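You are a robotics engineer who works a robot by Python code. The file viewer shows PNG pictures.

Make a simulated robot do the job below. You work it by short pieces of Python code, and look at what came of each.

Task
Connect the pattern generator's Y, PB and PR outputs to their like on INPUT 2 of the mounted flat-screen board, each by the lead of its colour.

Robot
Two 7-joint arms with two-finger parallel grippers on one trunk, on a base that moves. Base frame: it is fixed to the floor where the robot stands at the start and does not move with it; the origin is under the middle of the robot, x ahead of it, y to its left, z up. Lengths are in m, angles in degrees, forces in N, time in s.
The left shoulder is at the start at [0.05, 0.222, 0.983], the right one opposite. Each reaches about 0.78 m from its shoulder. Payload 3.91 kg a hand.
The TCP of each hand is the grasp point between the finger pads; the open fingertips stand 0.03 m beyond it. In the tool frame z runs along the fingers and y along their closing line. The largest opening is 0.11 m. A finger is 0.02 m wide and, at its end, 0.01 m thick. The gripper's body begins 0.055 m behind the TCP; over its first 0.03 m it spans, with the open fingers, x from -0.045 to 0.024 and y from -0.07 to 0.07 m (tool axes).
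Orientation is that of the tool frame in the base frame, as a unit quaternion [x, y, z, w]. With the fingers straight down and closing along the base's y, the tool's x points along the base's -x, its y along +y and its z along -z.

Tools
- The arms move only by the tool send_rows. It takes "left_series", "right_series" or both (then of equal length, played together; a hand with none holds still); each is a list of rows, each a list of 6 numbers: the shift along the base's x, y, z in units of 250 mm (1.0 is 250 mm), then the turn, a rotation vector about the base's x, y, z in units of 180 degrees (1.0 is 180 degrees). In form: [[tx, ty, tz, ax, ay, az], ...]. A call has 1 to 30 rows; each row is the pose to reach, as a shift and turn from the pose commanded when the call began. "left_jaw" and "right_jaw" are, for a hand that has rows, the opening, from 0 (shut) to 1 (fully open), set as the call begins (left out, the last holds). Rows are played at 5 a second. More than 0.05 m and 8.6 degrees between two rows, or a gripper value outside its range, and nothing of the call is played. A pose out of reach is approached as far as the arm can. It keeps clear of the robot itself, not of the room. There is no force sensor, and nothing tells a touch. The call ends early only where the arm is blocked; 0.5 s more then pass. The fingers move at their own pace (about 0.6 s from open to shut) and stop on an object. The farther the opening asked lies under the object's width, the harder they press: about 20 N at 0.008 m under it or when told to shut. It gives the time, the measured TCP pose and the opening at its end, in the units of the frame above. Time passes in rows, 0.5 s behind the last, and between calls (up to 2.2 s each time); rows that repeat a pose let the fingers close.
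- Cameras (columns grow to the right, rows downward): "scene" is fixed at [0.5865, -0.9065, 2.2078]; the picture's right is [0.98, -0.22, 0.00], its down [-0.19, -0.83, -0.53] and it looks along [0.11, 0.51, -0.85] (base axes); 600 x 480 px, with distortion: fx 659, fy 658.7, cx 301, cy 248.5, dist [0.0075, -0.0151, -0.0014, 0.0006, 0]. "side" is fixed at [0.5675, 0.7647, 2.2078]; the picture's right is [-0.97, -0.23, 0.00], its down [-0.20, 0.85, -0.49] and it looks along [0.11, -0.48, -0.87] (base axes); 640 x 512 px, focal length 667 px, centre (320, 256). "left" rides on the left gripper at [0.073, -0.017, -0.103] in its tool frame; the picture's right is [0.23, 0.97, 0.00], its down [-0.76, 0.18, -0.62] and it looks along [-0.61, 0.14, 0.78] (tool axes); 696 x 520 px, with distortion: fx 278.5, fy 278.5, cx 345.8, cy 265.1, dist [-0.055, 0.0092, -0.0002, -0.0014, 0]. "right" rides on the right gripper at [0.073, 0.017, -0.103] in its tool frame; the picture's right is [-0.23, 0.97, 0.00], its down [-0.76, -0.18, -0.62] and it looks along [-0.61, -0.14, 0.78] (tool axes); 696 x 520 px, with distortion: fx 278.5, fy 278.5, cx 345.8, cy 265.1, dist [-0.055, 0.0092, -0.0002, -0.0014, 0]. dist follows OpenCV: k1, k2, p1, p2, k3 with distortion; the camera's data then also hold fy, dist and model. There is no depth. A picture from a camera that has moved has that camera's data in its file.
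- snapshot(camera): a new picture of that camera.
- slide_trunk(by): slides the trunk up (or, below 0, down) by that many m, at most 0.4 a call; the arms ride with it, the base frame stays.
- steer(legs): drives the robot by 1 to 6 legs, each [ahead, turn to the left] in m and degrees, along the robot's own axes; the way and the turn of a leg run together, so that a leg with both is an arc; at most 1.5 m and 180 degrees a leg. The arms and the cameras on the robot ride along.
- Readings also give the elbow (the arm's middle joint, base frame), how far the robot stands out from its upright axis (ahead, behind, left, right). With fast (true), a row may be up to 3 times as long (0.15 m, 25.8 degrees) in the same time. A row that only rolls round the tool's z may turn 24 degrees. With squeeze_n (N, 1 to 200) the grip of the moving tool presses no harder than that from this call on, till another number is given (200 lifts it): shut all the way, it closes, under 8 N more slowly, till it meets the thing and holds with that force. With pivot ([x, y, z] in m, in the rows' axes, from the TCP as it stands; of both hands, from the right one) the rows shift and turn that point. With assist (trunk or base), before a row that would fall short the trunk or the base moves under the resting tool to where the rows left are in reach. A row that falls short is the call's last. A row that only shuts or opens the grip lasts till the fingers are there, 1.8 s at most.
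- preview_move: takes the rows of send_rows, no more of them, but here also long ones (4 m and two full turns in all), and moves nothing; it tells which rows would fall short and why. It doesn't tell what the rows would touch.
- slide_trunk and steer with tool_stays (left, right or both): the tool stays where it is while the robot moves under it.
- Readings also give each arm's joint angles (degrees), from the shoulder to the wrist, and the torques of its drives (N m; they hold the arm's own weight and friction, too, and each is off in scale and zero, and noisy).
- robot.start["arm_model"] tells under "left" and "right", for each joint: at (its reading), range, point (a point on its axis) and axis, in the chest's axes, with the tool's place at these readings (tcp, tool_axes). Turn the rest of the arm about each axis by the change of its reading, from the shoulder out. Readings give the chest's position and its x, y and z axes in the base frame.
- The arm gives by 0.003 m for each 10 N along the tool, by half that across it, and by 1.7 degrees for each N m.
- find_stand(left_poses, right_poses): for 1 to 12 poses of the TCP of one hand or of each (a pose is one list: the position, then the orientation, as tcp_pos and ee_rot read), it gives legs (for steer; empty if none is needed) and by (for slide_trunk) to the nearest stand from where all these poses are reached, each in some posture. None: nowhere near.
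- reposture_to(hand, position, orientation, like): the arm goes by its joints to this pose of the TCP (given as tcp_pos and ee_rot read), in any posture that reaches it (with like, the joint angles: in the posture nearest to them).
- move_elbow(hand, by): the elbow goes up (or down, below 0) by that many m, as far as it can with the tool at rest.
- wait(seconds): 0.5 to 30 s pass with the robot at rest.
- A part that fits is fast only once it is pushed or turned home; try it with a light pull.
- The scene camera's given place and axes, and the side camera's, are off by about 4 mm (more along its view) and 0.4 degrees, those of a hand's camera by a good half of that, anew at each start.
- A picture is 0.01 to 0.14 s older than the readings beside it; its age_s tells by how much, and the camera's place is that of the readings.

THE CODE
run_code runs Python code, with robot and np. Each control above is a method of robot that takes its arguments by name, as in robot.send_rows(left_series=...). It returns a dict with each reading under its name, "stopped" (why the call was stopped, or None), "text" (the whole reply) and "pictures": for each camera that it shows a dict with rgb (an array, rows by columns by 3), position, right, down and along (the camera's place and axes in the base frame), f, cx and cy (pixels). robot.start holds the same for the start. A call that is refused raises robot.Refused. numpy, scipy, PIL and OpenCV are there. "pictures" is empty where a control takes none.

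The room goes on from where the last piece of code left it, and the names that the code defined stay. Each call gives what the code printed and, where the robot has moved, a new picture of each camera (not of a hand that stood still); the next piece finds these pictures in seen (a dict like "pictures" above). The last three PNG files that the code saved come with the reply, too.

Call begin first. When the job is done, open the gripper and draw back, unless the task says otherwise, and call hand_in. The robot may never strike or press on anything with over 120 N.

Request:
begin()

```text
The code runs in /workdir/runs/start0.
time: 0.0
left_tcp_pos: [0.3581, 0.2616, 1.1566]
left_ee_rot: [0.0, 1.0, 0.0, 0.0]
left_grip_width: 0.1102
left_joint angles: [-12.6, 146.3, 42.2, 78.6, 144.1, -111.0, 28.1]
left_joint torques: [5.53, 3.45, 2.53, -4.46, -0.04, -0.02, 0.08]
left_elbow: [0.1191, 0.3759, 1.2294]
right_tcp_pos: [0.454, -0.052, 1.1509]
right_ee_rot: [0.0, 1.0, 0.001, 0.001]
right_grip_width: 0.1099
right_joint angles: [139.7, -0.2, -114.5, 38.6, -40.5, 115.2, -140.8]
right_joint torques: [8.75, 2.68, 0.85, -5.67, -0.09, 0.06, -0.11]
right_elbow: [0.2495, -0.2024, 1.204]
trunk travel left (down, up): [-0.225, 0.257]
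robot x, y, heading: [0.0002, 0.0063, 0.3]
stands out: [0.502, 0.293, 0.45, 0.293]
chest position: [-0.0006, 0.0006, 0.9817]
chest axes: [[1.0, 0.0, 0.0], [0.0, 1.0, 0.0], [0.0, 0.0, 1.0]]
at 0 s; pictures: scene, right, left, side
```

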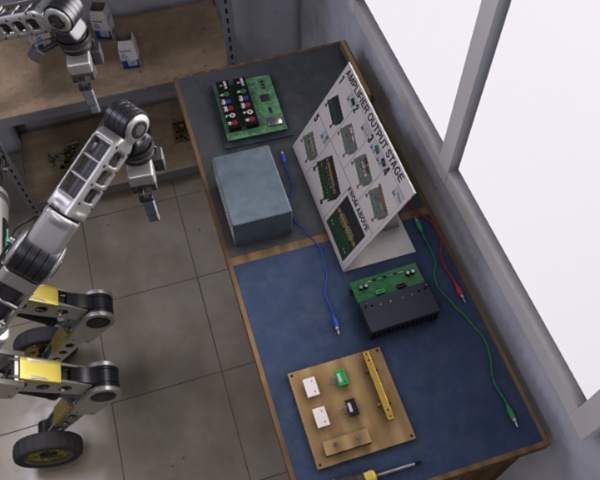

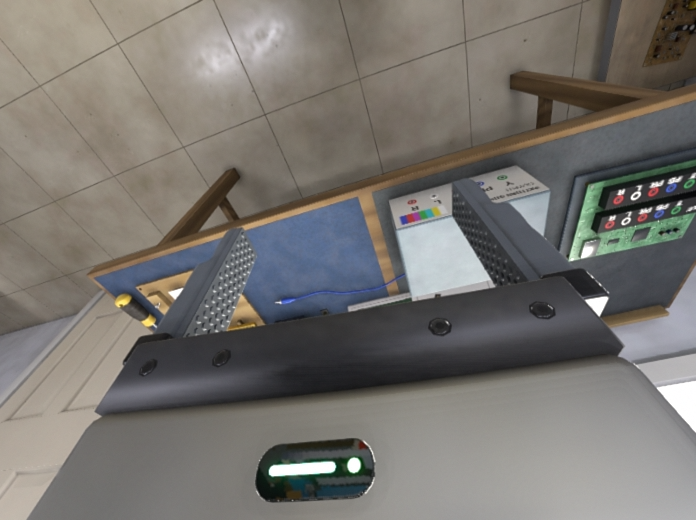

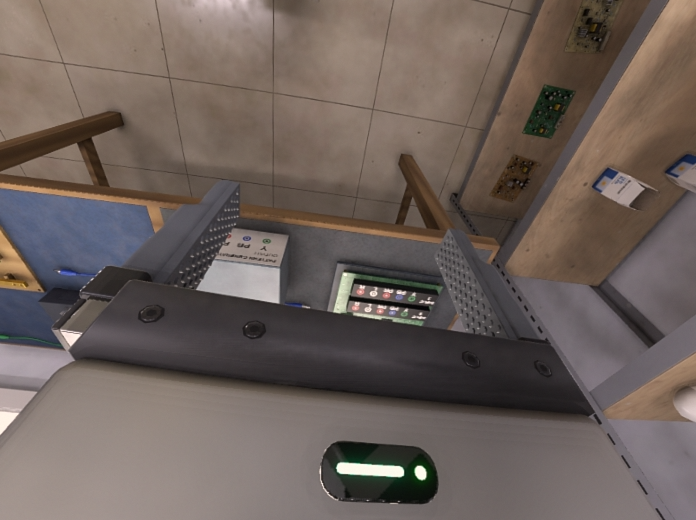

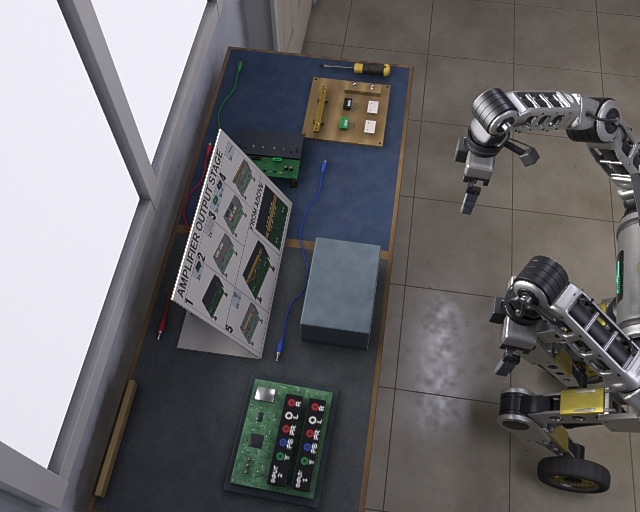

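```python
import cv2, numpy as np, os
from PIL import Image
print(os.getcwd())
S=robot.start
for k,v in S.items():
    if k!='pictures': print(k, v)
for k,p in S['pictures'].items():
    print(k,{a:(b if a!='rgb' else b.shape) for a,b in p.items()})
def save(name,img,s=1,box=None):
    if box is not None:
        x0,y0,x1,y1=box; img=img[y0:y1,x0:x1]
    if s!=1: img=cv2.resize(img,None,fx=s,fy=s,interpolation=cv2.INTER_CUBIC)
    Image.fromarray(np.ascontiguousarray(img)).save(name)
save('a.png',S['pictures']['scene']['rgb'],3,(160,30,560,480))
save('b.png',S['pictures']['side']['rgb'],3,(80,30,440,512))
```

```text
/workdir/runs/start0
stopped None
text time: 0.0
left_tcp_pos: [0.3581, 0.2616, 1.1566]
left_ee_rot: [0.0, 1.0, 0.0, 0.0]
left_grip_width: 0.1102
left_joint angles: [-12.6, 146.3, 42.2, 78.6, 144.1, -111.0, 28.1]
left_joint torques: [5.53, 3.45, 2.53, -4.46, -0.04, -0.02, 0.08]
left_elbow: [0.1191, 0.3759, 1.2294]
right_tcp_pos: [0.454, -0.052, 1.1509]
right_ee_rot: [0.0, 1.0, 0.001, 0.001]
right_grip_width: 0.1099
right_joint angles: [139.7, -0.2, -114.5, 38.6, -40.5, 115.2, -140.8]
right_joint torques: [8.75, 2.68, 0.85, -5.67, -0.09, 0.06, -0.11]
right_elbow: [0.2495, -0.2024, 1.204]
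trunk travel left (down, up): [-0.225, 0.257]
robot x, y, heading: [0.0002, 0.0063, 0.3]
stands out: [0.502, 0.293, 0.45, 0.293]
chest position: [-0.0006, 0.0006, 0.9817]
chest axes: [[1.0, 0.0, 0.0], [0.0, 1.0, 0.0], [0.0, 0.0, 1.0]]
time 0.0
left_tcp_pos [0.3581, 0.2616, 1.1566]
left_ee_rot [0.0, 1.0, 0.0, 0.0]
left_grip_width 0.1102
left_joint angles [-12.6, 146.3, 42.2, 78.6, 144.1, -111.0, 28.1]
left_joint torques [5.53, 3.45, 2.53, -4.46, -0.04, -0.02, 0.08]
left_elbow [0.1191, 0.3759, 1.2294]
right_tcp_pos [0.454, -0.052, 1.1509]
right_ee_rot [0.0, 1.0, 0.001, 0.001]
right_grip_width 0.1099
right_joint angles [139.7, -0.2, -114.5, 38.6, -40.5, 115.2, -140.8]
right_joint torques [8.75, 2.68, 0.85, -5.67, -0.09, 0.06, -0.11]
right_elbow [0.2495, -0.2024, 1.204]
trunk travel left (down, up) [-0.225, 0.257]
robot x, y, heading [0.0002, 0.0063, 0.3]
stands out [0.502, 0.293, 0.45, 0.293]
chest position [-0.0006, 0.0006, 0.9817]
chest axes [[1.0, 0.0, 0.0], [0.0, 1.0, 0.0], [0.0, 0.0, 1.0]]
arm_model {'left': {'at': [-12.63, 146.35, 42.25, 78.62, 144.1, -110.97, 28.09], 'range': [[-66.0, 170.0], [-23.0, 147.0], [-147.0, 147.0], [2.0, 144.0], [-164.0, 164.0], [-115.0, 115.0], [-172.0, 172.0]], 'point': [[0.05, 0.1578, 0.0], [0.05, 0.2222, 0.0], [0.0662, 0.2717, 0.0725], [0.1202, 0.376, 0.2458], [0.1966, 0.3486, 0.2939], [0.3579, 0.2625, 0.364], [0.3579, 0.2625, 0.309]], 'axis': [[0.0, -1.0, 0.0], [0.9758, 0.0, -0.2186], [-0.182, -0.5542, -0.8123], [0.5664, 0.6162, -0.5473], [-0.8239, 0.4393, -0.3581], [-0.4704, -0.8824, -0.0002], [-0.0003, -0.0001, 1.0]], 'slides': [False, False, False, False, False, False, False], 'tcp': [0.358, 0.2625, 0.174], 'tool_axes': [[-1.0, -0.0004, -0.0003], [-0.0004, 1.0, 0.0001], [0.0003, 0.0001, -1.0]]}, 'right': {'at': [139.66, -0.25, -114.49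, 38.58, -40.5, 115.16, -140.82], 'range': [[-66.0, 170.0], [-23.0, 147.0], [-147.0, 147.0], [2.0, 144.0], [-164.0, 164.0], [-115.0, 115.0], [-172.0, 172.0]], 'point': [[0.05, -0.1578, 0.0], [0.05, -0.2222, 0.0], [0.1078, -0.2219, 0.0681], [0.2489, -0.2027, 0.2214], [0.3167, -0.1643, 0.2745], [0.4541, -0.0525, 0.358], [0.4541, -0.0524, 0.303]], 'axis': [[0.0, -1.0, 0.0], [0.7622, 0.0, -0.6473], [0.6473, 0.0044, 0.7622], [-0.6948, 0.4145, 0.5877], [0.7014, 0.571, 0.4266], [-0.6314, 0.7754, 0.0004], [0.001, 0.0013, -1.0]], 'slides': [False, False, False, False, False, False, False], 'tcp': [0.4543, -0.0522, 0.168], 'tool_axes': [[-1.0, 0.0003, -0.001], [0.0003, 1.0, 0.0013], [0.001, 0.0013, -1.0]]}}
scene {'position': array([ 0.5865, -0.9065,  2.2078]), 'right': array([ 0.976 , -0.2177,  0.    ]), 'down': array([-0.1852, -0.8302, -0.5257]), 'along': array([ 0.1145,  0.5131, -0.8507]), 'f': 659.0, 'cx': 301.0, 'cy': 248.5, 'fy': 658.7, 'dist': array([ 0.0075, -0.0151, -0.0014,  0.0006,  0.    ]), 'model': 'radial', 'age_s': 0.026, 'rgb': (480, 600, 3)}
right {'position': array([ 0.381 , -0.0348,  1.2527]), 'right': array([0.2275, 0.9738, 0.0013]), 'down': array([ 0.7601, -0.1785,  0.6248]), 'along': array([ 0.6086, -0.1411, -0.7808]), 'f': 278.5, 'cx': 345.8, 'cy': 265.1, 'fy': 278.5, 'dist': array([-0.055 ,  0.0092, -0.0002, -0.0014,  0.    ]), 'model': 'radial', 'age_s': 0.026, 'rgb': (520, 696, 3)}
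left {'position': array([0.2854, 0.247 , 1.2615]), 'right': array([-2.266e-01,  9.740e-01,  5.000e-04]), 'down': array([0.7616, 0.1768, 0.6234]), 'along': array([ 0.6071,  0.1416, -0.7819]), 'f': 278.5, 'cx': 345.8, 'cy': 265.1, 'fy': 278.5, 'dist': array([-0.055 ,  0.0092, -0.0002, -0.0014,  0.    ]), 'model': 'radial', 'age_s': 0.056, 'rgb': (520, 696, 3)}
side {'position': array([0.5675, 0.7647, 2.2078]), 'right': array([-0.9731, -0.2306,  0.    ]), 'down': array([-0.2004,  0.8456, -0.4947]), 'along': array([ 0.1141, -0.4814, -0.8691]), 'f': 666.6, 'cx': 320.0, 'cy': 256.0, 'age_s': 0.04, 'rgb': (512, 640, 3)}
at 0 s; pictures: a.png, b.png
```

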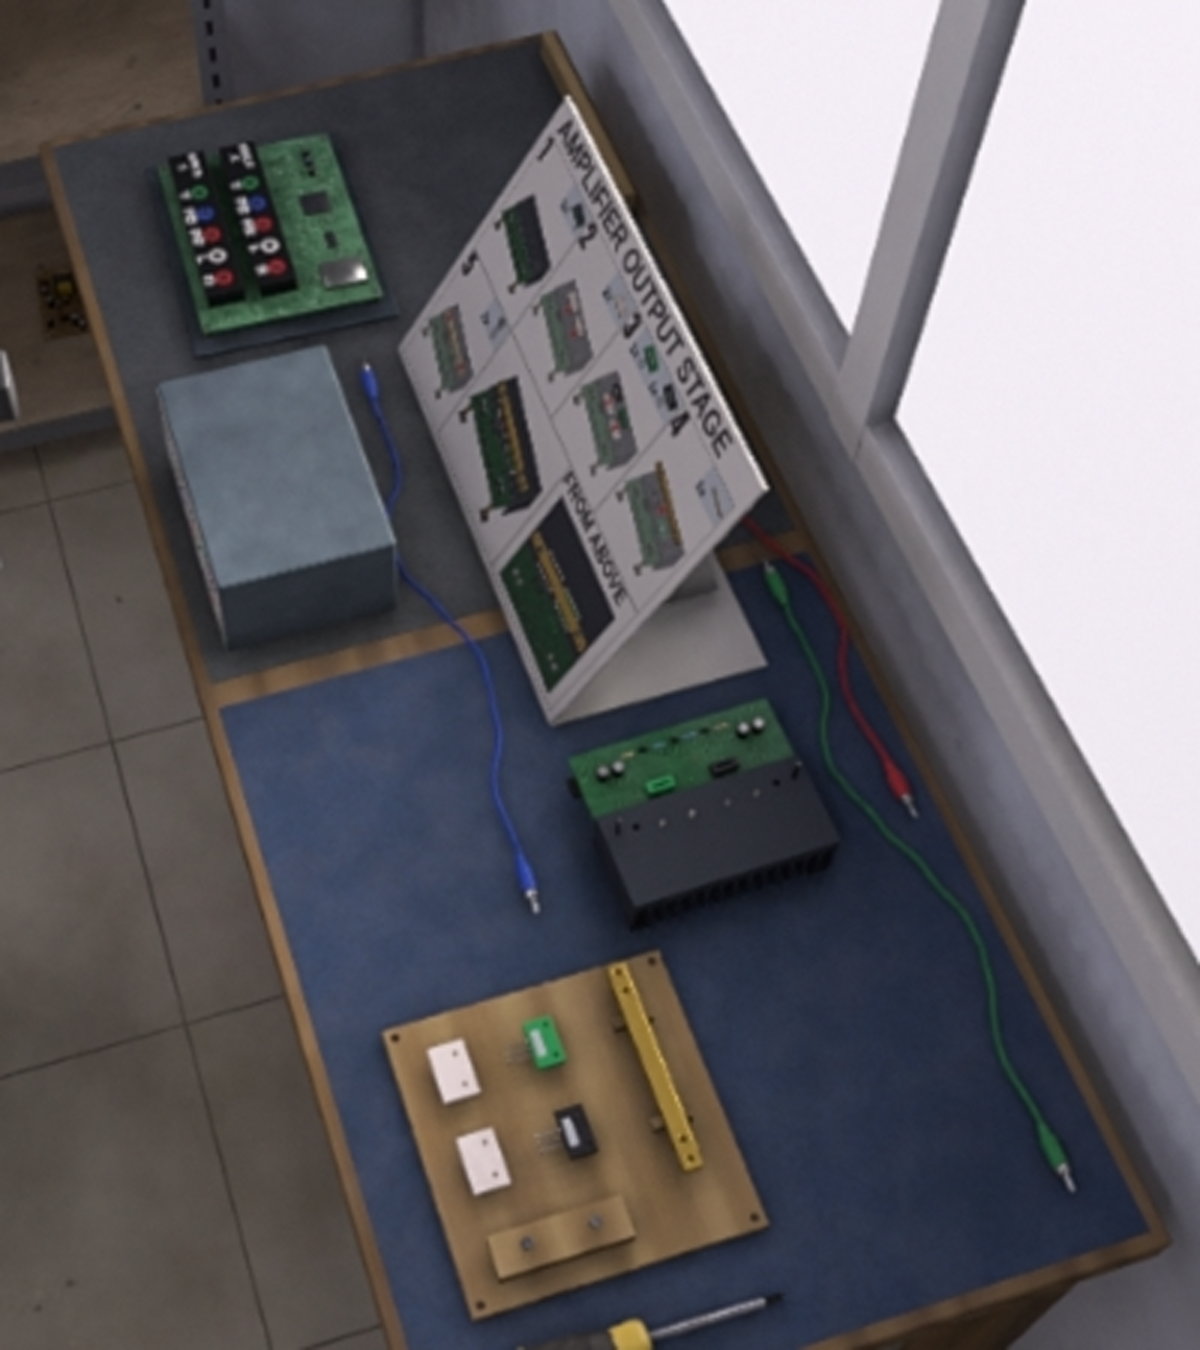

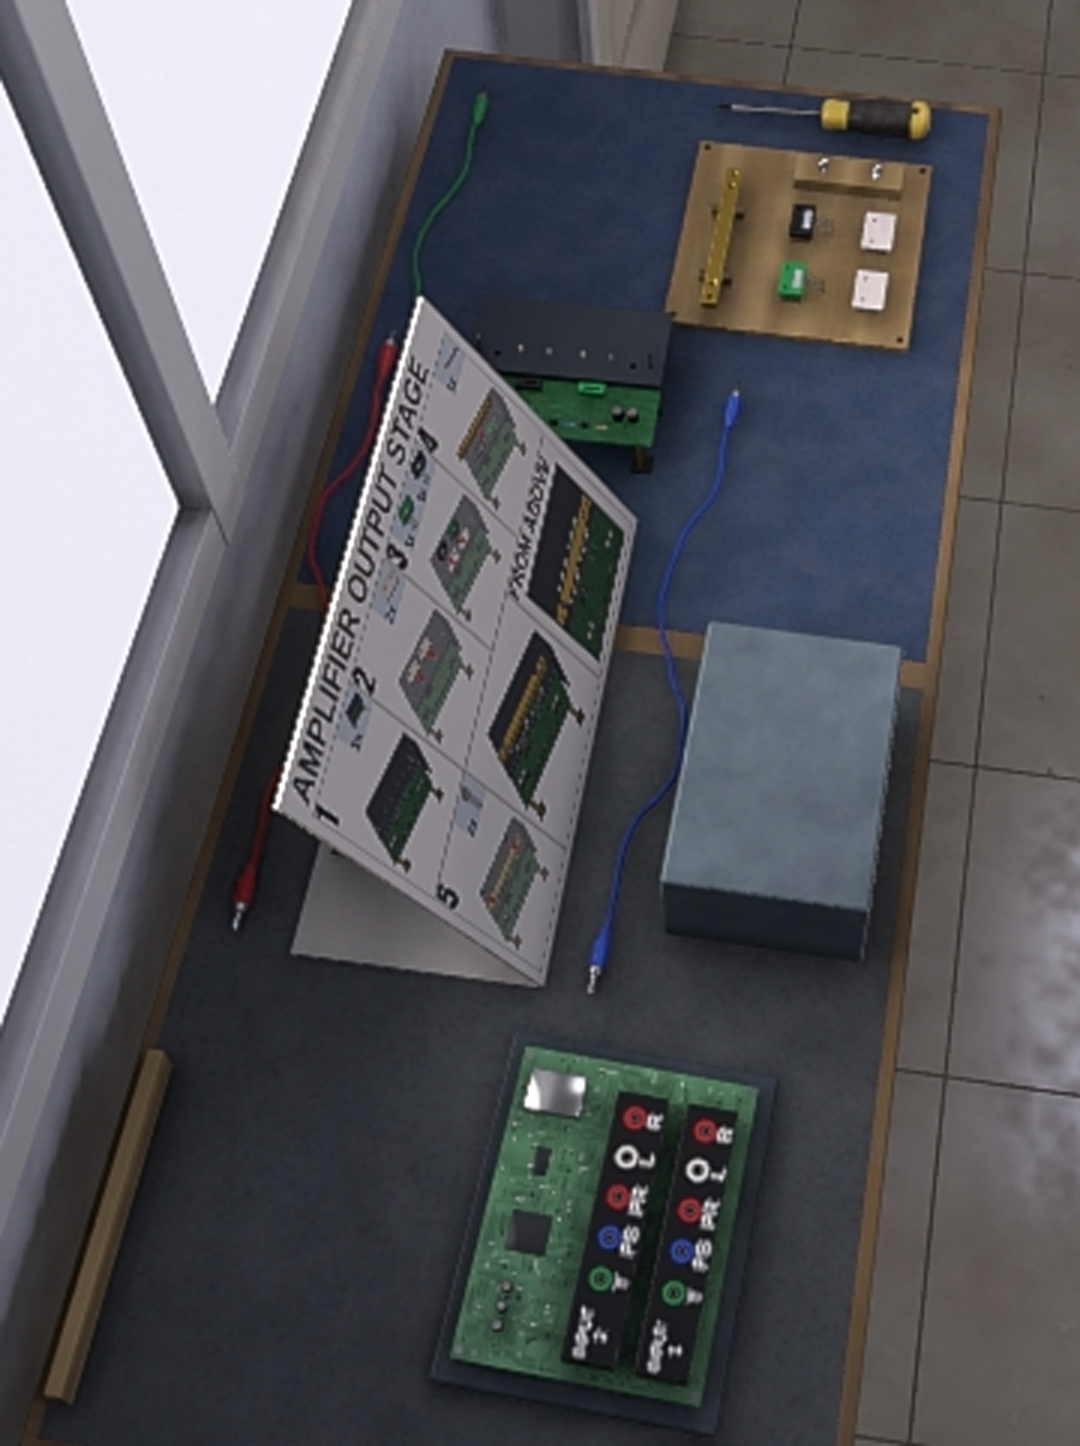

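```python
from scipy.spatial.transform import Rotation as Rot
np.set_printoptions(precision=4,suppress=True,linewidth=160)
def Kd(p):
    K=np.array([[p['f'],0,p['cx']],[0,p.get('fy',p['f']),p['cy']],[0,0,1.]])
    d=np.array(p.get('dist',np.zeros(5)),float)
    return K,d
def Rc(p):
    R=np.stack([p['right'],p['down'],p['along']],1).astype(float)
    u,s,vt=np.linalg.svd(R); return u@vt
def ray(p,uv):
    K,d=Kd(p)
    n=cv2.undistortPointsIter(np.array(uv,float).reshape(1,1,2),K,d,None,None,(3,100,1e-10)).ravel()
    v=Rc(p)@np.array([n[0],n[1],1.]); return np.array(p['position'],float),v/np.linalg.norm(v)
def proj(p,X):
    K,d=Kd(p); X=np.atleast_2d(np.array(X,float))
    Xc=(X-p['position'])@Rc(p)
    uv=cv2.projectPoints(Xc,np.zeros(3),np.zeros(3),K,d)[0].reshape(-1,2)
    return uv if len(uv)>1 else uv[0]
def tri(*obs):
    A=np.zeros((3,3));b=np.zeros(3);rs=[]
    for p,uv in obs:
        o,v=ray(p,uv);M=np.eye(3)-np.outer(v,v);A+=M;b+=M@o;rs.append((o,M))
    X=np.linalg.solve(A,b)
    return X,np.array([np.linalg.norm(M@(X-o)) for o,M in rs])
def onz(p,uv,z):
    o,v=ray(p,uv);return o+v*(z-o[2])/v[2]
P0=S['pictures']
def A(u,v): return (P0['scene'],(160+(u-1)/3,30+(v-1)/3))
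def B(u,v): return (P0['side'],(80+(u-1)/3,30+(v-1)/3))
pts={'blue tip far':((366,364),(591,992)),'blue tip near':((535,911),(738,385)),
'red tip':((914,815),(393,332)),'green tip':((1073,1190),(484,92)),
'gen top -y -x':((219,587),(900,647)),'gen top -y +x':((395,545),(709,622)),'gen top +y +x':((328,346),(663,882)),'gen top +y -x':((159,385),(868,906)),
'stand top +y':((569,97),(273,808)),'stand top -y':((768,488),(422,297)),'stand bot -y':((552,722),(637,520)),'stand bot +y':((399,350),(543,985)),
'in2 Y':((249,184),(601,1279)),'in2 PB':((256,204),(610,1238)),'in2 PR':((263,225),(618,1197)),'in2 R':((276,267),(635,1118)),
'in1 Y':((198,193),(674,1293)),'in1 R':((224,278),(706,1131)),
'bench far corner':((1168,1240),(446,50)),'tray':((385,1031),(909,349)),'tray2':((659,951),(667,318)),
'amp':((571,757),(655,445))}
for k,(a,b) in pts.items():
    print(k,*tri(A(*a),B(*b)))
for nm,uv in {'redtip2':(236,930),'stand back':(291,953),'edge1':(1000,108),'edge2':(853,1445),'back':(25,1445),'genbot':(862,958),'genbot2':(666,934)}.items():
    print(nm,onz(*B(*uv),0.76))
save('a.png',P0['right']['rgb'],4,(370,140,696,300))
save('b.png',P0['left']['rgb'],4,(180,200,480,340))
```

```text
blue tip far [0.7893 0.2662 0.7959] [0.004 0.004]
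blue tip near [ 0.8071 -0.3053  0.8058] [0.0014 0.0014]
red tip [ 1.1204 -0.2911  0.8074] [0.0013 0.0013]
green tip [ 1.1289 -0.5989  0.8029] [0.0018 0.0018]
gen top -y -x [ 0.6155 -0.0186  0.8995] [0.0021 0.0021]
gen top -y +x [ 0.7615 -0.008   0.8976] [0.0015 0.0015]
gen top +y +x [0.7461 0.2097 0.8963] [0.0046 0.0046]
gen top +y -x [0.5987 0.1959 0.8999] [0.0032 0.0032]
stand top +y [0.9743 0.2875 1.062 ] [0.0009 0.0009]
stand top -y [ 1.0092 -0.1332  1.0655] [0.0023 0.0023]
stand bot -y [ 0.8597 -0.1459  0.8066] [0.0036 0.0036]
stand bot +y [0.8231 0.2713 0.8018] [0.0025 0.0025]
in2 Y [0.7213 0.4762 0.8352] [0.0022 0.0022]
in2 PB [0.7228 0.4484 0.8358] [0.0026 0.0026]
in2 PR [0.7245 0.4201 0.836 ] [0.0025 0.0025]
in2 R [0.7269 0.364  0.8375] [0.0025 0.0025]
in1 Y [0.6714 0.4741 0.8363] [0.0025 0.0025]
in1 R [0.677  0.3615 0.8371] [0.0031 0.0031]
bench far corner [ 1.1818 -0.6466  0.8013] [0.0012 0.0012]
tray [ 0.6707 -0.3769  0.8092] [0.0042 0.0042]
tray2 [ 0.8876 -0.3605  0.8111] [0.0038 0.0038]
amp [ 0.8579 -0.1997  0.8428] [0.0048 0.0048]
redtip2 [1.0727 0.2682 0.76  ]
stand back [1.0247 0.2765 0.76  ]
edge1 [ 0.6382 -0.7372  0.76  ]
edge2 [0.5307 0.5285 0.76  ]
back [1.0817 0.6591 0.76  ]
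genbot [0.5945 0.1787 0.76  ]
genbot2 [0.7466 0.1943 0.76  ]
at 0 s; pictures: a.png, b.png
```

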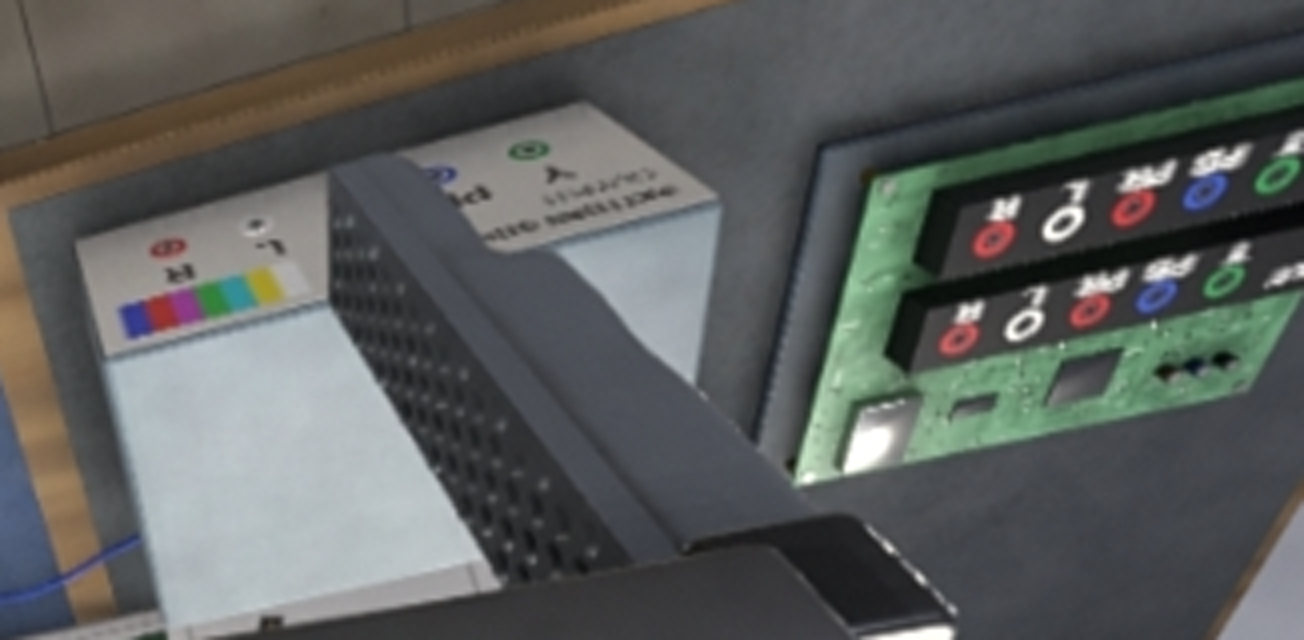

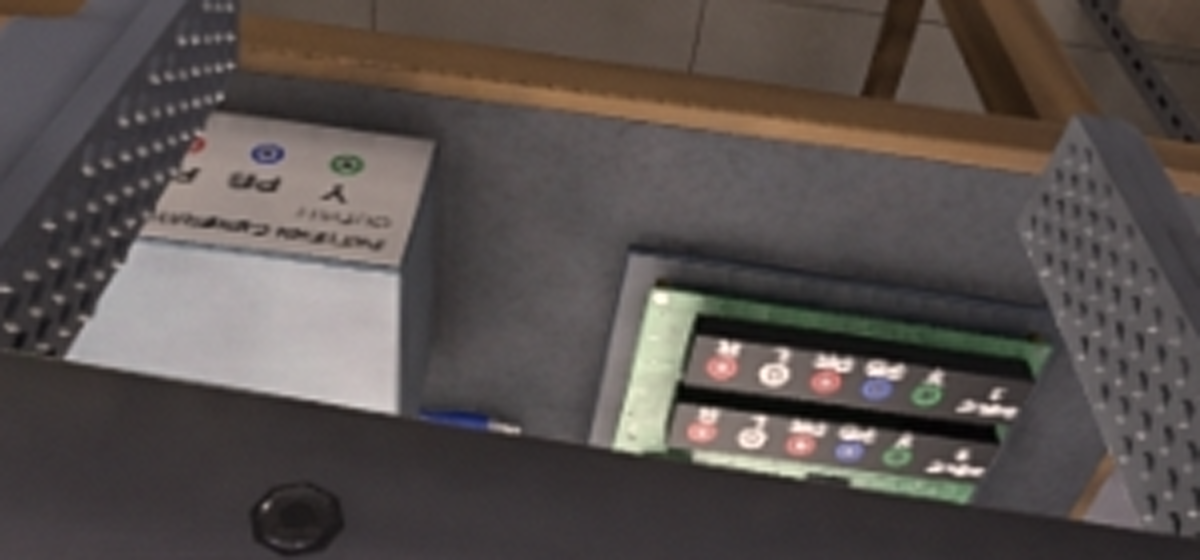

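```python
ST=dict(S)
def upd(r):
    for k,v in r.items():
        if k!='pictures': ST[k]=v
    if r.get('stopped'): print('STOPPED:',r['stopped'])
    return r
def pose(h): return np.array(ST[h+'_tcp_pos'],float),Rot.from_quat(ST[h+'_ee_rot'])
def frame(z,x):
    z=np.array(z,float);z/=np.linalg.norm(z);x=np.array(x,float);x=x-z*(x@z);x/=np.linalg.norm(x)
    return Rot.from_matrix(np.stack([x,np.cross(z,x),z],1))
def RY(yaw,tilt):
    # fingers down, tilted by tilt toward heading yaw; camera on the near/lower side
    return Rot.from_euler('z',yaw,degrees=True)*Rot.from_euler('y',-tilt,degrees=True)*Rot.from_quat([0,1,0,0])
def P7(p,R): return [float(a) for a in list(p)+list(R.as_quat())]
print(RY(0,45).as_matrix())
print('knee',tri((P0['scene'],(99,322)),(P0['side'],(513,404))))
for nm,uv in {'wheelL':(574,487)}.items(): print(nm,onz(P0['side'],uv,0.1))
print(onz(P0['scene'],(48,457),0.1))
for z in (0.0,):
    for uv in [(235,172),(513,82)]: print('leg',onz(P0['right'],uv,z))
    for uv in [(117,120),(406,160)]: print('leg',onz(P0['left'],uv,z))
for nm,uv in {'edge1':(1000,108),'edge2':(853,1445),'back':(25,1445),'redtip':(236,930),'red back':(252,860),'stand back':(291,953)}.items():
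    print(nm,onz(*B(*uv),0.80))
for nm,uv in {'green tip':(767,564),'gb':(783,608),'gtip2':(1073,1190),'gb2':(1040,1120),'corner':(42,145),'c2':(555,32),'stand back':(766,664)}.items():
    print(nm,onz(*A(*uv),0.805))
for h,p,R in [('right',[1.12,-0.57,0.835],RY(0,0)),('right',[1.12,-0.57,0.835],RY(0,30)),('left',[1.06,0.27,0.835],RY(0,0)),('right',[1.11,-0.26,0.835],RY(0,0))]:
    r=robot.find_stand(**{h+'_poses':[P7(p,R)]}); print(h,p,r['text'])
```

```text
[[-0.7071  0.      0.7071]
 [ 0.      1.      0.    ]
 [-0.7071  0.     -0.7071]]
knee (array([0.1677, 0.084 , 0.3587]), array([0.0009, 0.0009]))
wheelL [-0.0932  0.2052  0.1   ]
[-0.0749 -0.2154  0.1   ]
leg [ 0.7084 -0.6314  0.    ]
leg [0.6193 0.5797 0.    ]
leg [ 0.7199 -0.6419  0.    ]
leg [0.6158 0.6024 0.    ]
edge1 [ 0.6363 -0.6957  0.8   ]
edge2 [0.5317 0.535  0.8   ]
back [1.0675 0.662  0.8   ]
redtip [1.0587 0.2819 0.8   ]
red back [1.0669 0.2243 0.8   ]
stand back [1.0121 0.2899 0.8   ]
green tip [ 1.0829 -0.0334  0.805 ]
gb [ 1.0823 -0.0795  0.805 ]
gtip2 [ 1.13   -0.5992  0.805 ]
gb2 [ 1.1264 -0.5457  0.805 ]
corner [0.5353 0.604  0.805 ]
c2 [1.0728 0.6514 0.805 ]
stand back [ 1.0513 -0.1295  0.805 ]
right [1.12, -0.57, 0.835] legs: [[0.0, -39.8], [0.5858, 0.0], [0.0, 99.8]]
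by: -0.1
right [1.12, -0.57, 0.835] legs: [[0.0, -39.8], [0.5858, 0.0], [0.0, 54.8]]
by: 0.0
left [1.06, 0.27, 0.835] legs: [[0.0, 21.8], [0.4039, 0.0], [0.0, -81.8]]
by: -0.1
right [1.11, -0.26, 0.835] legs: [[0.0, -18.4], [0.4743, 0.0], [0.0, 78.4]]
by: -0.1
at 0 s; pictures: scene, side
```

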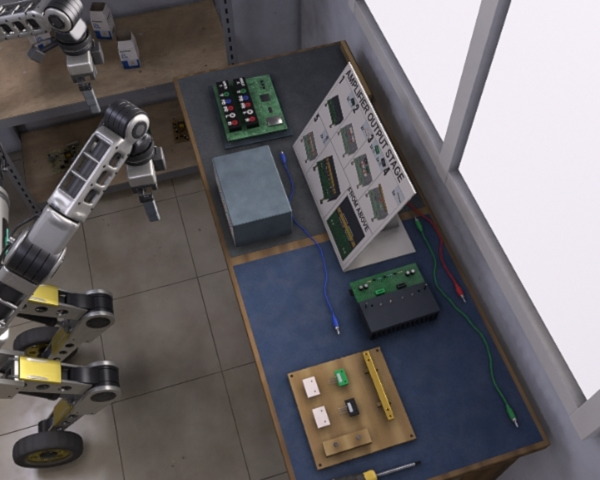

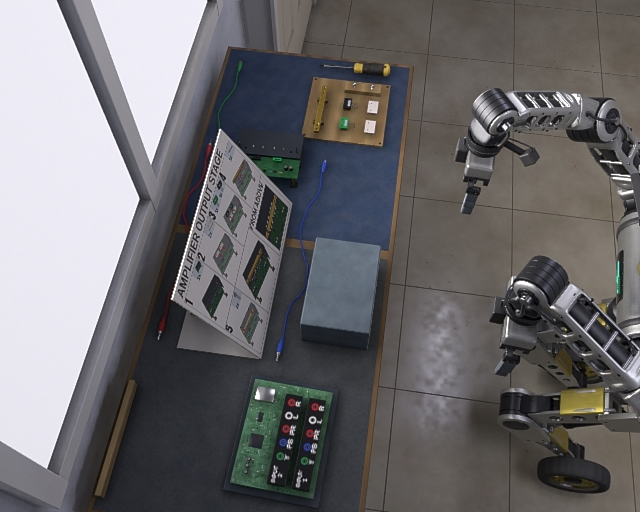

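```python
from scipy.optimize import least_squares
AM=S['arm_model']
def chest(): return np.array(ST['chest position'],float),np.array(ST['chest axes'],float).T
def fk(h,q,full=False):
    m=AM[h];R=np.eye(3);t=np.zeros(3);pts=[]
    for i in range(7):
        a=np.array(m['axis'][i]);a=a/np.linalg.norm(a);p=np.array(m['point'][i])
        pts.append(R@p+t)
        Ri=Rot.from_rotvec(a*np.radians(q[i]-m['at'][i])).as_matrix()
        t=R@(p-Ri@p)+t;R=R@Ri
    P=R@np.array(m['tcp'])+t;T=R@np.array(m['tool_axes']).T
    return (P,T,pts) if full else (P,T)
def ch(x,y,hd,z): return np.array([x,y,z],float),Rot.from_euler('z',hd,degrees=True).as_matrix()
def ik(h,p,R,C=None,q0=None,n=12,marg=3,seed=0):
    c,Rc_=C if C is not None else chest()
    pl=Rc_.T@(np.array(p)-c);Rl=Rc_.T@R.as_matrix()
    rg=np.array(AM[h]['range']);lo=rg[:,0]+marg;hi=rg[:,1]-marg
    rng=np.random.default_rng(seed);out=[]
    mid=(lo+hi)/2;half=(hi-lo)/2
    for k in range(n):
        qi=np.clip(q0,lo+.1,hi-.1) if (q0 is not None and k==0) else lo+(hi-lo)*(0.1+0.8*rng.random(7))
        def f(q):
            P,T=fk(h,q)
            return np.r_[(P-pl)*100,Rot.from_matrix(T@Rl.T).as_rotvec()*20,0.05*((q-mid)/half)**3]
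        s=least_squares(f,qi,bounds=(lo,hi),x_scale=50,max_nfev=60)
        if np.linalg.norm(s.fun[:6])<0.1:
            pts=fk(h,s.x,True)[2]
            out.append((np.round(s.x,0),float(np.min(np.minimum(s.x-rg[:,0],rg[:,1]-s.x))),Rc_@pts[3]+c))
    res=[]
    for o in sorted(out,key=lambda o:-o[1]):
        if all(np.abs(o[0]-r[0]).max()>25 for r in res): res.append(o)
    return res
def rows_to(p0,R0,wps,step=0.03,astep=7.0):
    rows=[];pa,Ra=p0,R0
    for p,R in wps:
        p=np.array(p,float);rv=(R*Ra.inv()).as_rotvec()
        n=max(1,int(np.ceil(max(np.linalg.norm(p-pa)/step,np.degrees(np.linalg.norm(rv))/astep)-1e-6)))
        for i in range(1,n+1):
            rows.append((pa+(p-pa)*i/n,Rot.from_rotvec(rv*i/n)*Ra))
        pa,Ra=p,R
    return rows
def enc(p0,R0,poses): return [[float(a) for a in np.r_[(p-p0)/0.25,(R*R0.inv()).as_rotvec()/np.pi]] for p,R in poses]
CMD={'left':pose('left'),'right':pose('right')}
def sync(h=None):
    for k in ([h] if h else ['left','right']): CMD[k]=pose(k)
def show(h):
    p,R=pose(h);pc,Rc_=CMD[h]
    print(h,'p',p,'err',np.round((p-pc)*1000,1),'rot err',np.round(np.degrees((R*Rc_.inv()).as_rotvec()),1),'w',ST[h+'_grip_width'],'q',ST[h+'_joint angles'],'elb',ST[h+'_elbow'])
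def go(h,wps,jaw=None,step=0.03,astep=7.0,hold=0,quiet=False,**kw):
    if isinstance(wps,tuple): wps=[wps]
    p0,R0=CMD[h];poses=rows_to(p0,R0,wps,step,astep);poses+= [poses[-1]]*hold
    while poses:
        part,poses=poses[:30],poses[30:]
        p0,R0=CMD[h];a={h+'_series':enc(p0,R0,part)}
        if jaw is not None: a[h+'_jaw']=float(jaw)
        r=upd(robot.send_rows(**a,**kw));CMD[h]=part[-1]
        if r.get('stopped'):
            print(r['text']);show(h);sync(h);return r
    if not quiet: show(h)
    return r
def pv(h,wps,step=0.05,astep=8.5):
    if isinstance(wps,tuple): wps=[wps]
    p0,R0=CMD[h]
    r=robot.preview_move(**{h+'_series':enc(p0,R0,wps)});print(r['text'] if len(r['text'])<900 else r['text'][:900]);return r
def rep(h,p,R,like=None):
    a=dict(hand=h,position=[float(x) for x in p],orientation=[float(x) for x in R.as_quat()])
    if like is not None: a['like']=[float(x) for x in like]
    r=upd(robot.reposture_to(**a));CMD[h]=(np.array(p,float),R);show(h);return r
def snap(c):
    r=robot.snapshot(camera=c);upd(r);return r['pictures'][c]
for h in ('left','right'):
    P,T=fk(h,ST[h+'_joint angles']);c,Rc_=chest();print(Rc_@P+c,ST[h+'_tcp_pos'])
for p,R in [([0.50,0.15,0.88],RY(4.5,20)),([0.57,0.15,0.83],RY(4.5,45)),([0.57,0.15,0.83],RY(4.5,30))]:
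    print(p)
    for s in ik('left',p,R): print('  ',s)
    pv('left',(np.array(p),R))
```

```text
[0.3573 0.2636 1.1558] [0.3581, 0.2616, 1.1566]
[ 0.4536 -0.052   1.15  ] [0.454, -0.052, 1.1509]
[0.5, 0.15, 0.88]
   (array([ 111.,   38., -102.,  102.,   88.,  -80.,   68.]), 35.292120934859355, array([0.2821, 0.3896, 1.0657]))
   (array([ 109.,   38., -100.,  102.,  -93.,   81., -112.]), 34.04711982631787, array([0.2834, 0.3905, 1.0599]))
   (array([ 88.,  37., -72., 102.,  73., -99.,  65.]), 16.48166939688774, array([0.299 , 0.3861, 0.977 ]))
   (array([ -62.,  144.,   68.,  102.,  -88.,   74., -112.]), 3.0000000000000284, array([0.2752, 0.3828, 1.0932]))
   (array([-62., 144.,  68., 102.,  92., -74.,  68.]), 3.0000000000000284, array([0.2752, 0.3828, 1.0931]))
every row is in reach
[0.57, 0.15, 0.83]
   (array([ 85.,  38., -86., 103.,  43., -76.,  74.]), 38.692596110300386, array([0.2947, 0.3912, 0.9597]))
   (array([  97.,   37., -102.,  103., -131.,   69.,  -98.]), 32.64775806950891, array([0.2962, 0.3883, 1.0081]))
   (array([ 50.,  22., -39., 103.,  18., -94.,  44.]), 20.538459141072266, array([0.2733, 0.3227, 0.8117]))
left hand would fall short: row 1 (row 1: joint 1, 2 at its end (1 is at the shoulder); short by 0.007 m and 1.0 degrees; another posture of the arm reaches the last pose; with assist the robot looks for a place from which the rows are in reach)
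[0.57, 0.15, 0.83]
   (array([  99.,   34., -100.,   93., -110.,   72., -112.]), 43.342574576795116, array([0.304 , 0.3738, 1.0188]))
   (array([ 92.,  35., -91.,  93.,  65., -77.,  65.]), 37.916075230378624, array([0.3053, 0.3759, 0.9913]))
   (array([ 63.,  25., -49.,  93.,  39., -99.,  49.]), 16.14821077853695, array([0.3015, 0.3365, 0.8698]))
left hand would fall short: row 1 (row 1: joint 1, 2 at its end (1 is at the shoulder); short by 0.022 m and 2.0 degrees; another posture of the arm reaches the last pose; with assist the robot looks for a place from which the rows are in reach)
at 0 s; pictures: scene, side
```

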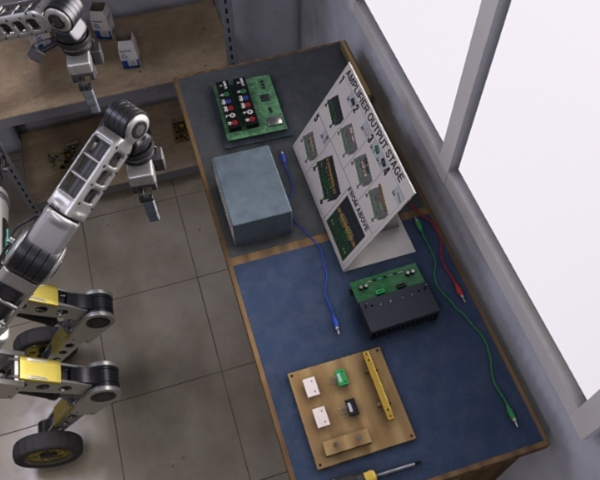

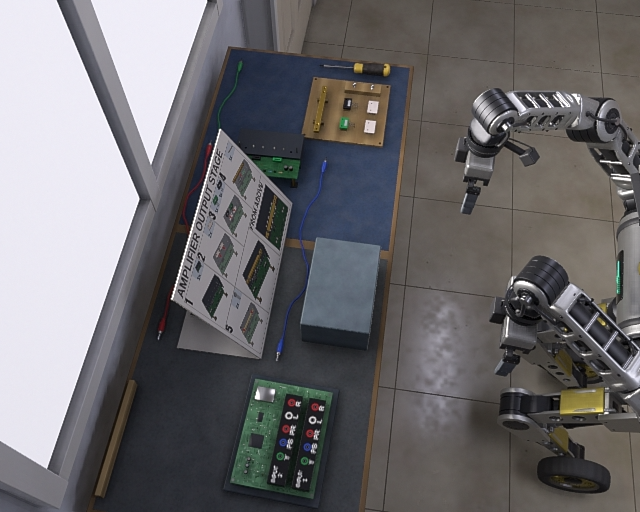

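```python
print('shelf foot',onz(P0['left'],(455,198),0))
print('shelf front',tri((P0['left'],(505,262)),(P0['scene'],(232,72))))
print('box',tri((P0['left'],(620,188)),(P0['scene'],(128,52))))
rep('left',[0.42,0.2,1.08],RY(4.5,30),like=[110,35,-95,100,70,-77,68])
go('left',([0.50,0.12,0.90],RY(4.5,25)))
```

```text
shelf foot [0.7329 0.9029 0.    ]
shelf front (array([0.7374, 0.9315, 0.4922]), array([0.0046, 0.0046]))
box (array([0.386 , 0.9989, 0.5979]), array([0.0063, 0.0063]))
Traceback (most recent call last):
  File "code5", line 5, in <module>
    rep('left',[0.42,0.2,1.08],RY(4.5,30),like=[110,35,-95,100,70,-77,68])
    ~~~^^^^^^^^^^^^^^^^^^^^^^^^^^^^^^^^^^^^^^^^^^^^^^^^^^^^^^^^^^^^^^^^^^^
  File "code4", line 69, in rep
    r=upd(robot.reposture_to(**a));CMD[h]=(np.array(p,float),R);show(h);return r
          ~~~~~~~~~~~~~~~~~~^^^^^
Refused: it found no way there; nothing moved
at 0 s; pictures: scene, side
```

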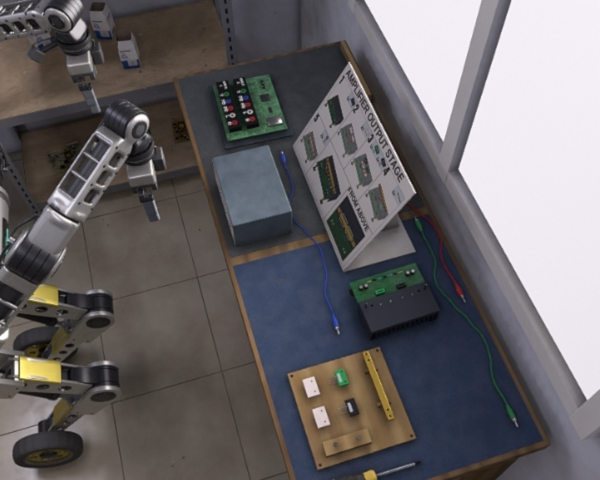

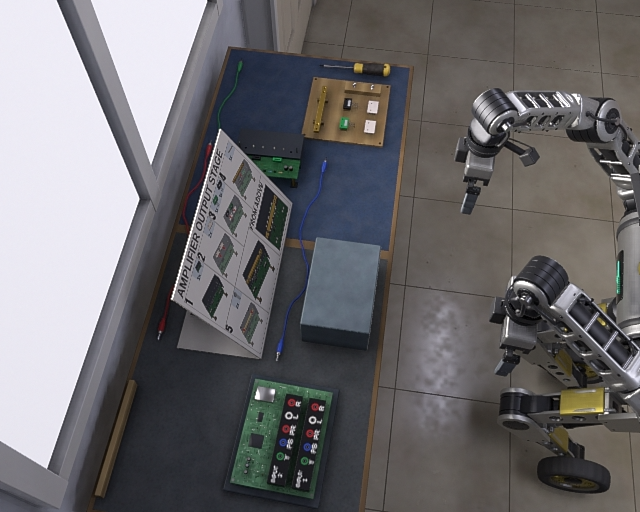

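```python
pv('right',(np.array([0.42,-0.25,1.08]),RY(0,15)))
go('right',([0.42,-0.25,1.08],RY(0,15)))
pv('left',(np.array([0.33,0.48,1.0]),RY(10,20)))
go('left',([0.33,0.48,1.0],RY(10,20)))
sol=ik('left',[0.36,0.46,1.0],RY(10,20),n=20)
for s in sol: print(s)
```

```text
every row is in reach
right p [ 0.4211 -0.2493  1.0812] err [1.1 0.7 1.2] rot err [0.1 0.1 0.1] w 0.1099 q [150.9, 46.6, -118.1, 94.1, -59.5, 95.6, -138.8] elb [0.1632, -0.427, 1.1679]
every row is in reach
left p [0.3309 0.4808 0.9991] err [ 0.9  0.8 -0.9] rot err [0.2 0.  0.2] w 0.1102 q [-4.7, 87.3, 48.5, 106.4, 90.8, -114.7, 23.5] elb [0.0625, 0.5222, 0.9809]
(array([ 23., 115.,  -3., 105., 111., -85.,  22.]), 30.148958845453095, array([0.0208, 0.4919, 1.1026]))
(array([  23.,  113.,   -2.,  105.,  -71.,   87., -157.]), 14.784642888338084, array([0.0241, 0.4962, 1.0935]))
(array([ 142.,  -14.,  104.,  105., -120.,  -75.,  -74.]), 8.965050231119934, array([0.2344, 0.1684, 1.2095]))
(array([138., -15., 100., 105.,  63.,  78., 104.]), 8.15313336020157, array([0.2485, 0.1645, 1.1965]))
(array([ 110.,   87.,  -70.,  105.,   92., -111.,   27.]), 4.476452780638169, array([0.0816, 0.518 , 0.998 ]))
at 5 s; pictures: scene, right, left, side
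```

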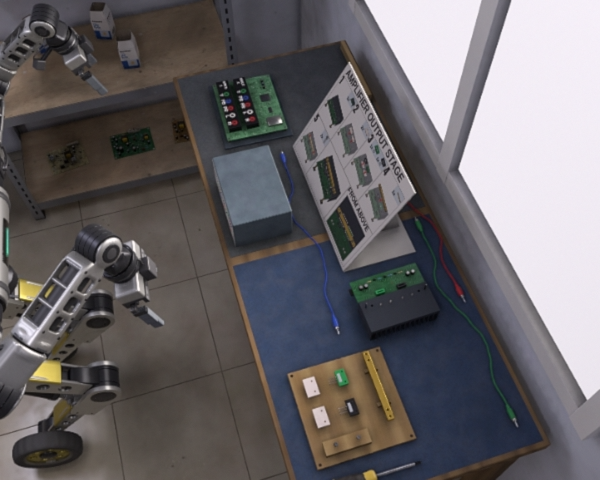

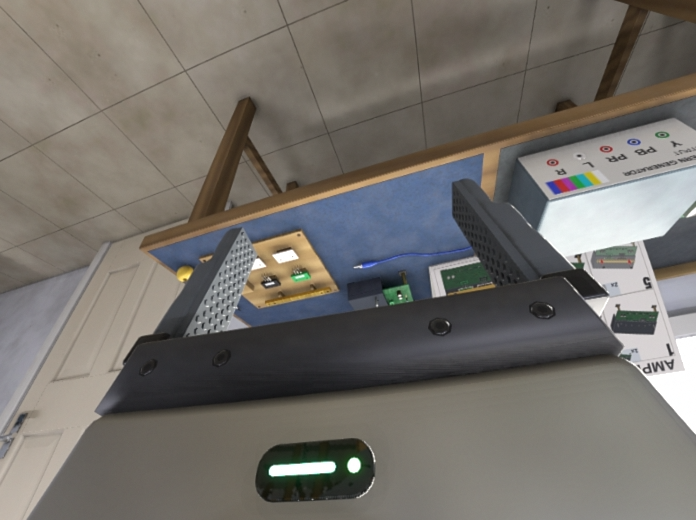

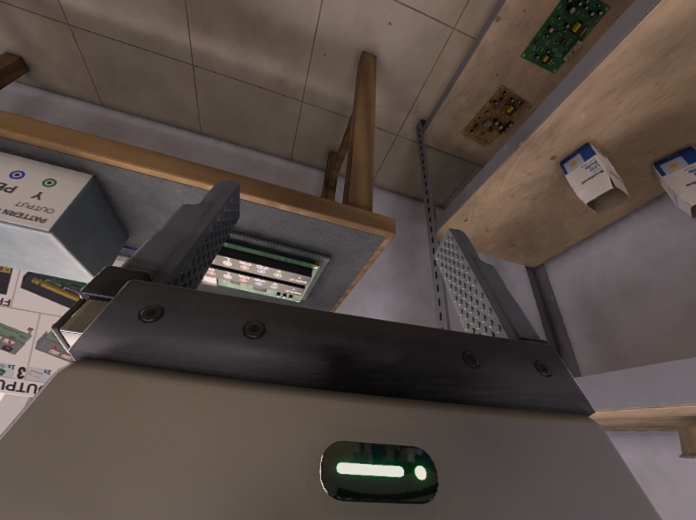

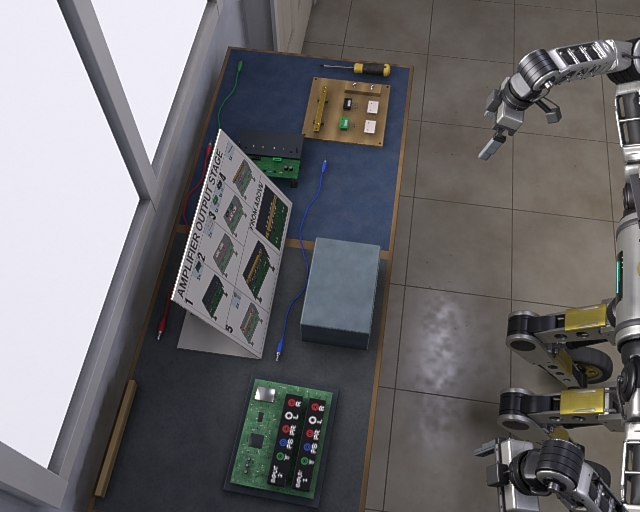

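```python
sol=ik('left',[0.42,0.40,0.95],RY(5,25),n=12,q0=[85,60,-60,100,70,-90,45])
for s in sol: print(s)
rep('left',[0.42,0.40,0.95],RY(5,25),like=[80,65,-60,100,70,-90,40])
pv('left',(np.array([0.52,0.12,0.89]),RY(4.5,25)))
go('left',([0.52,0.12,0.89],RY(4.5,25)))
```

```text
(array([ -3., 108.,  19., 111., 100., -76.,  32.]), 32.94853806006073, array([0.0761, 0.502 , 1.079 ]))
(array([  -2.,  110.,   16.,  111.,  -79.,   74., -148.]), 23.709217210272044, array([0.074 , 0.4995, 1.0863]))
(array([104.,  82., -77., 111.,  88., -94.,  33.]), 21.143723826739702, array([0.1084, 0.5139, 0.9991]))
(array([  87.,   81.,  -58.,  111.,  -94.,   97., -147.]), 18.280033459723526, array([0.1149, 0.5131, 0.9869]))
(array([  69.,   78.,  -37.,  111.,   83., -101.,   33.]), 13.780783401806403, array([0.1257, 0.5104, 0.9684]))
(array([ 144.,  -19.,  120.,  111., -111.,  -61.,  -75.]), 3.7782168310403073, array([0.2287, 0.14  , 1.2056]))
left p [0.4199 0.4003 0.9493] err [-0.1  0.3 -0.7] rot err [ 0.1  0.  -0.1] w 0.1102 q [71.2, 79.6, -41.8, 111.8, 83.2, -98.3, 32.9] elb [0.1161, 0.5112, 0.9818]
every row is in reach
left p [0.5187 0.1206 0.8915] err [-1.3  0.6  1.5] rot err [0.3 0.2 0. ] w 0.1102 q [81.1, 29.2, -64.0, 98.8, 60.9, -103.0, 63.8] elb [0.316, 0.3512, 0.9536]
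at 12 s; pictures: scene, left, side
```

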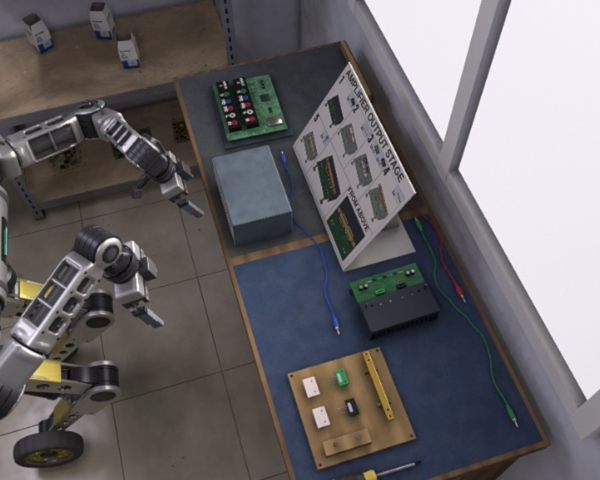

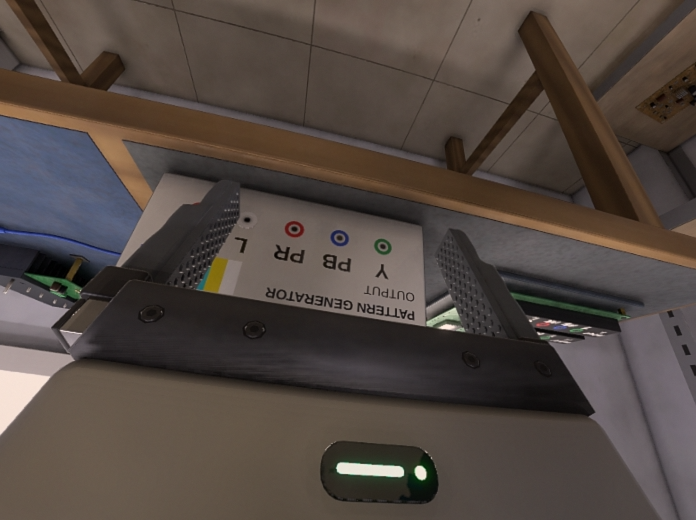

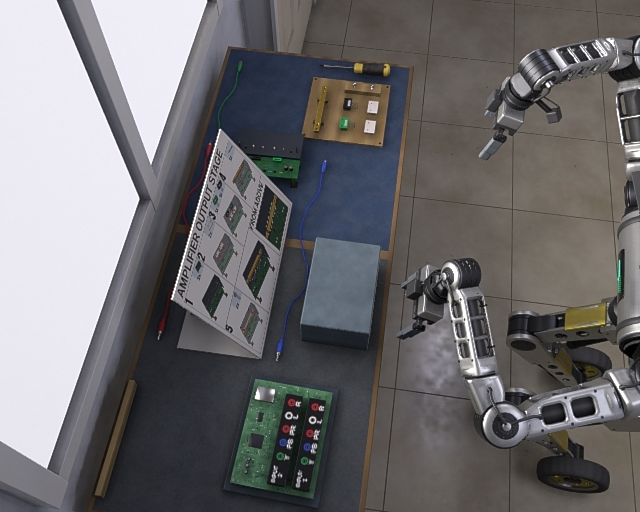

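```python
def cap(h):
    p=snap(h);p=dict(p);p['tcp']=pose(h);p['hand']=h;p['w']=ST[h+'_grip_width'];return p
GV=[cap('left')]
for p,R in [([0.55,0.12,0.86],RY(4.5,25)),([0.53,0.19,0.88],RY(-20,25)),([0.53,0.06,0.88],RY(25,25)),([0.53,0.12,0.91],RY(4.5,8)),([0.53,0.12,0.86],RY(4.5,42))]:
    go('left',(p,R),hold=2);GV.append(cap('left'))
def mosaic(ims,n):
    ims=list(ims)
    while len(ims)%n: ims.append(np.zeros_like(ims[0]))
    return np.vstack([np.hstack(ims[i:i+n]) for i in range(0,len(ims),n)])
save('a.png',mosaic([g['rgb'][60:380,100:600] for g in GV],3))
save('b.png',GV[1]['rgb'],4,(220,140,480,330))
```

```text
left p [0.5488 0.1191 0.8598] err [-1.2 -0.9 -0.2] rot err [ 0.2  0.2 -0. ] w 0.1102 q [78.6, 27.4, -66.0, 92.1, 57.3, -97.4, 60.0] elb [0.32, 0.3444, 0.9427]
left p [0.53   0.1886 0.8808] err [ 0.  -1.4  0.8] rot err [ 0.1 -0.4  0.1] w 0.1102 q [76.4, 43.8, -60.0, 99.8, 70.1, -89.9, 29.5] elb [0.2726, 0.4164, 0.9474]
left p [0.5282 0.0605 0.8801] err [-1.8  0.5  0.1] rot err [ 0.3 -0.1  0. ] w 0.1102 q [85.9, 15.1, -74.2, 86.4, 59.0, -105.4, 88.4] elb [0.3435, 0.2813, 0.9817]
left p [0.5303 0.1195 0.9097] err [ 0.3 -0.5 -0.3] rot err [ 0.  -0.3 -0.1] w 0.1102 q [92.5, 24.6, -73.2, 79.1, 81.5, -103.6, 57.0] elb [0.3289, 0.3296, 1.0106]
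left p [0.5304 0.1193 0.8595] err [ 0.4 -0.7 -0.5] rot err [ 0.1 -0.2  0.1] w 0.1102 q [84.0, 35.3, -81.1, 109.5, 46.2, -87.2, 76.7] elb [0.3034, 0.3746, 0.9674]
at 19 s; pictures: scene, left, side, a.png, b.png
```

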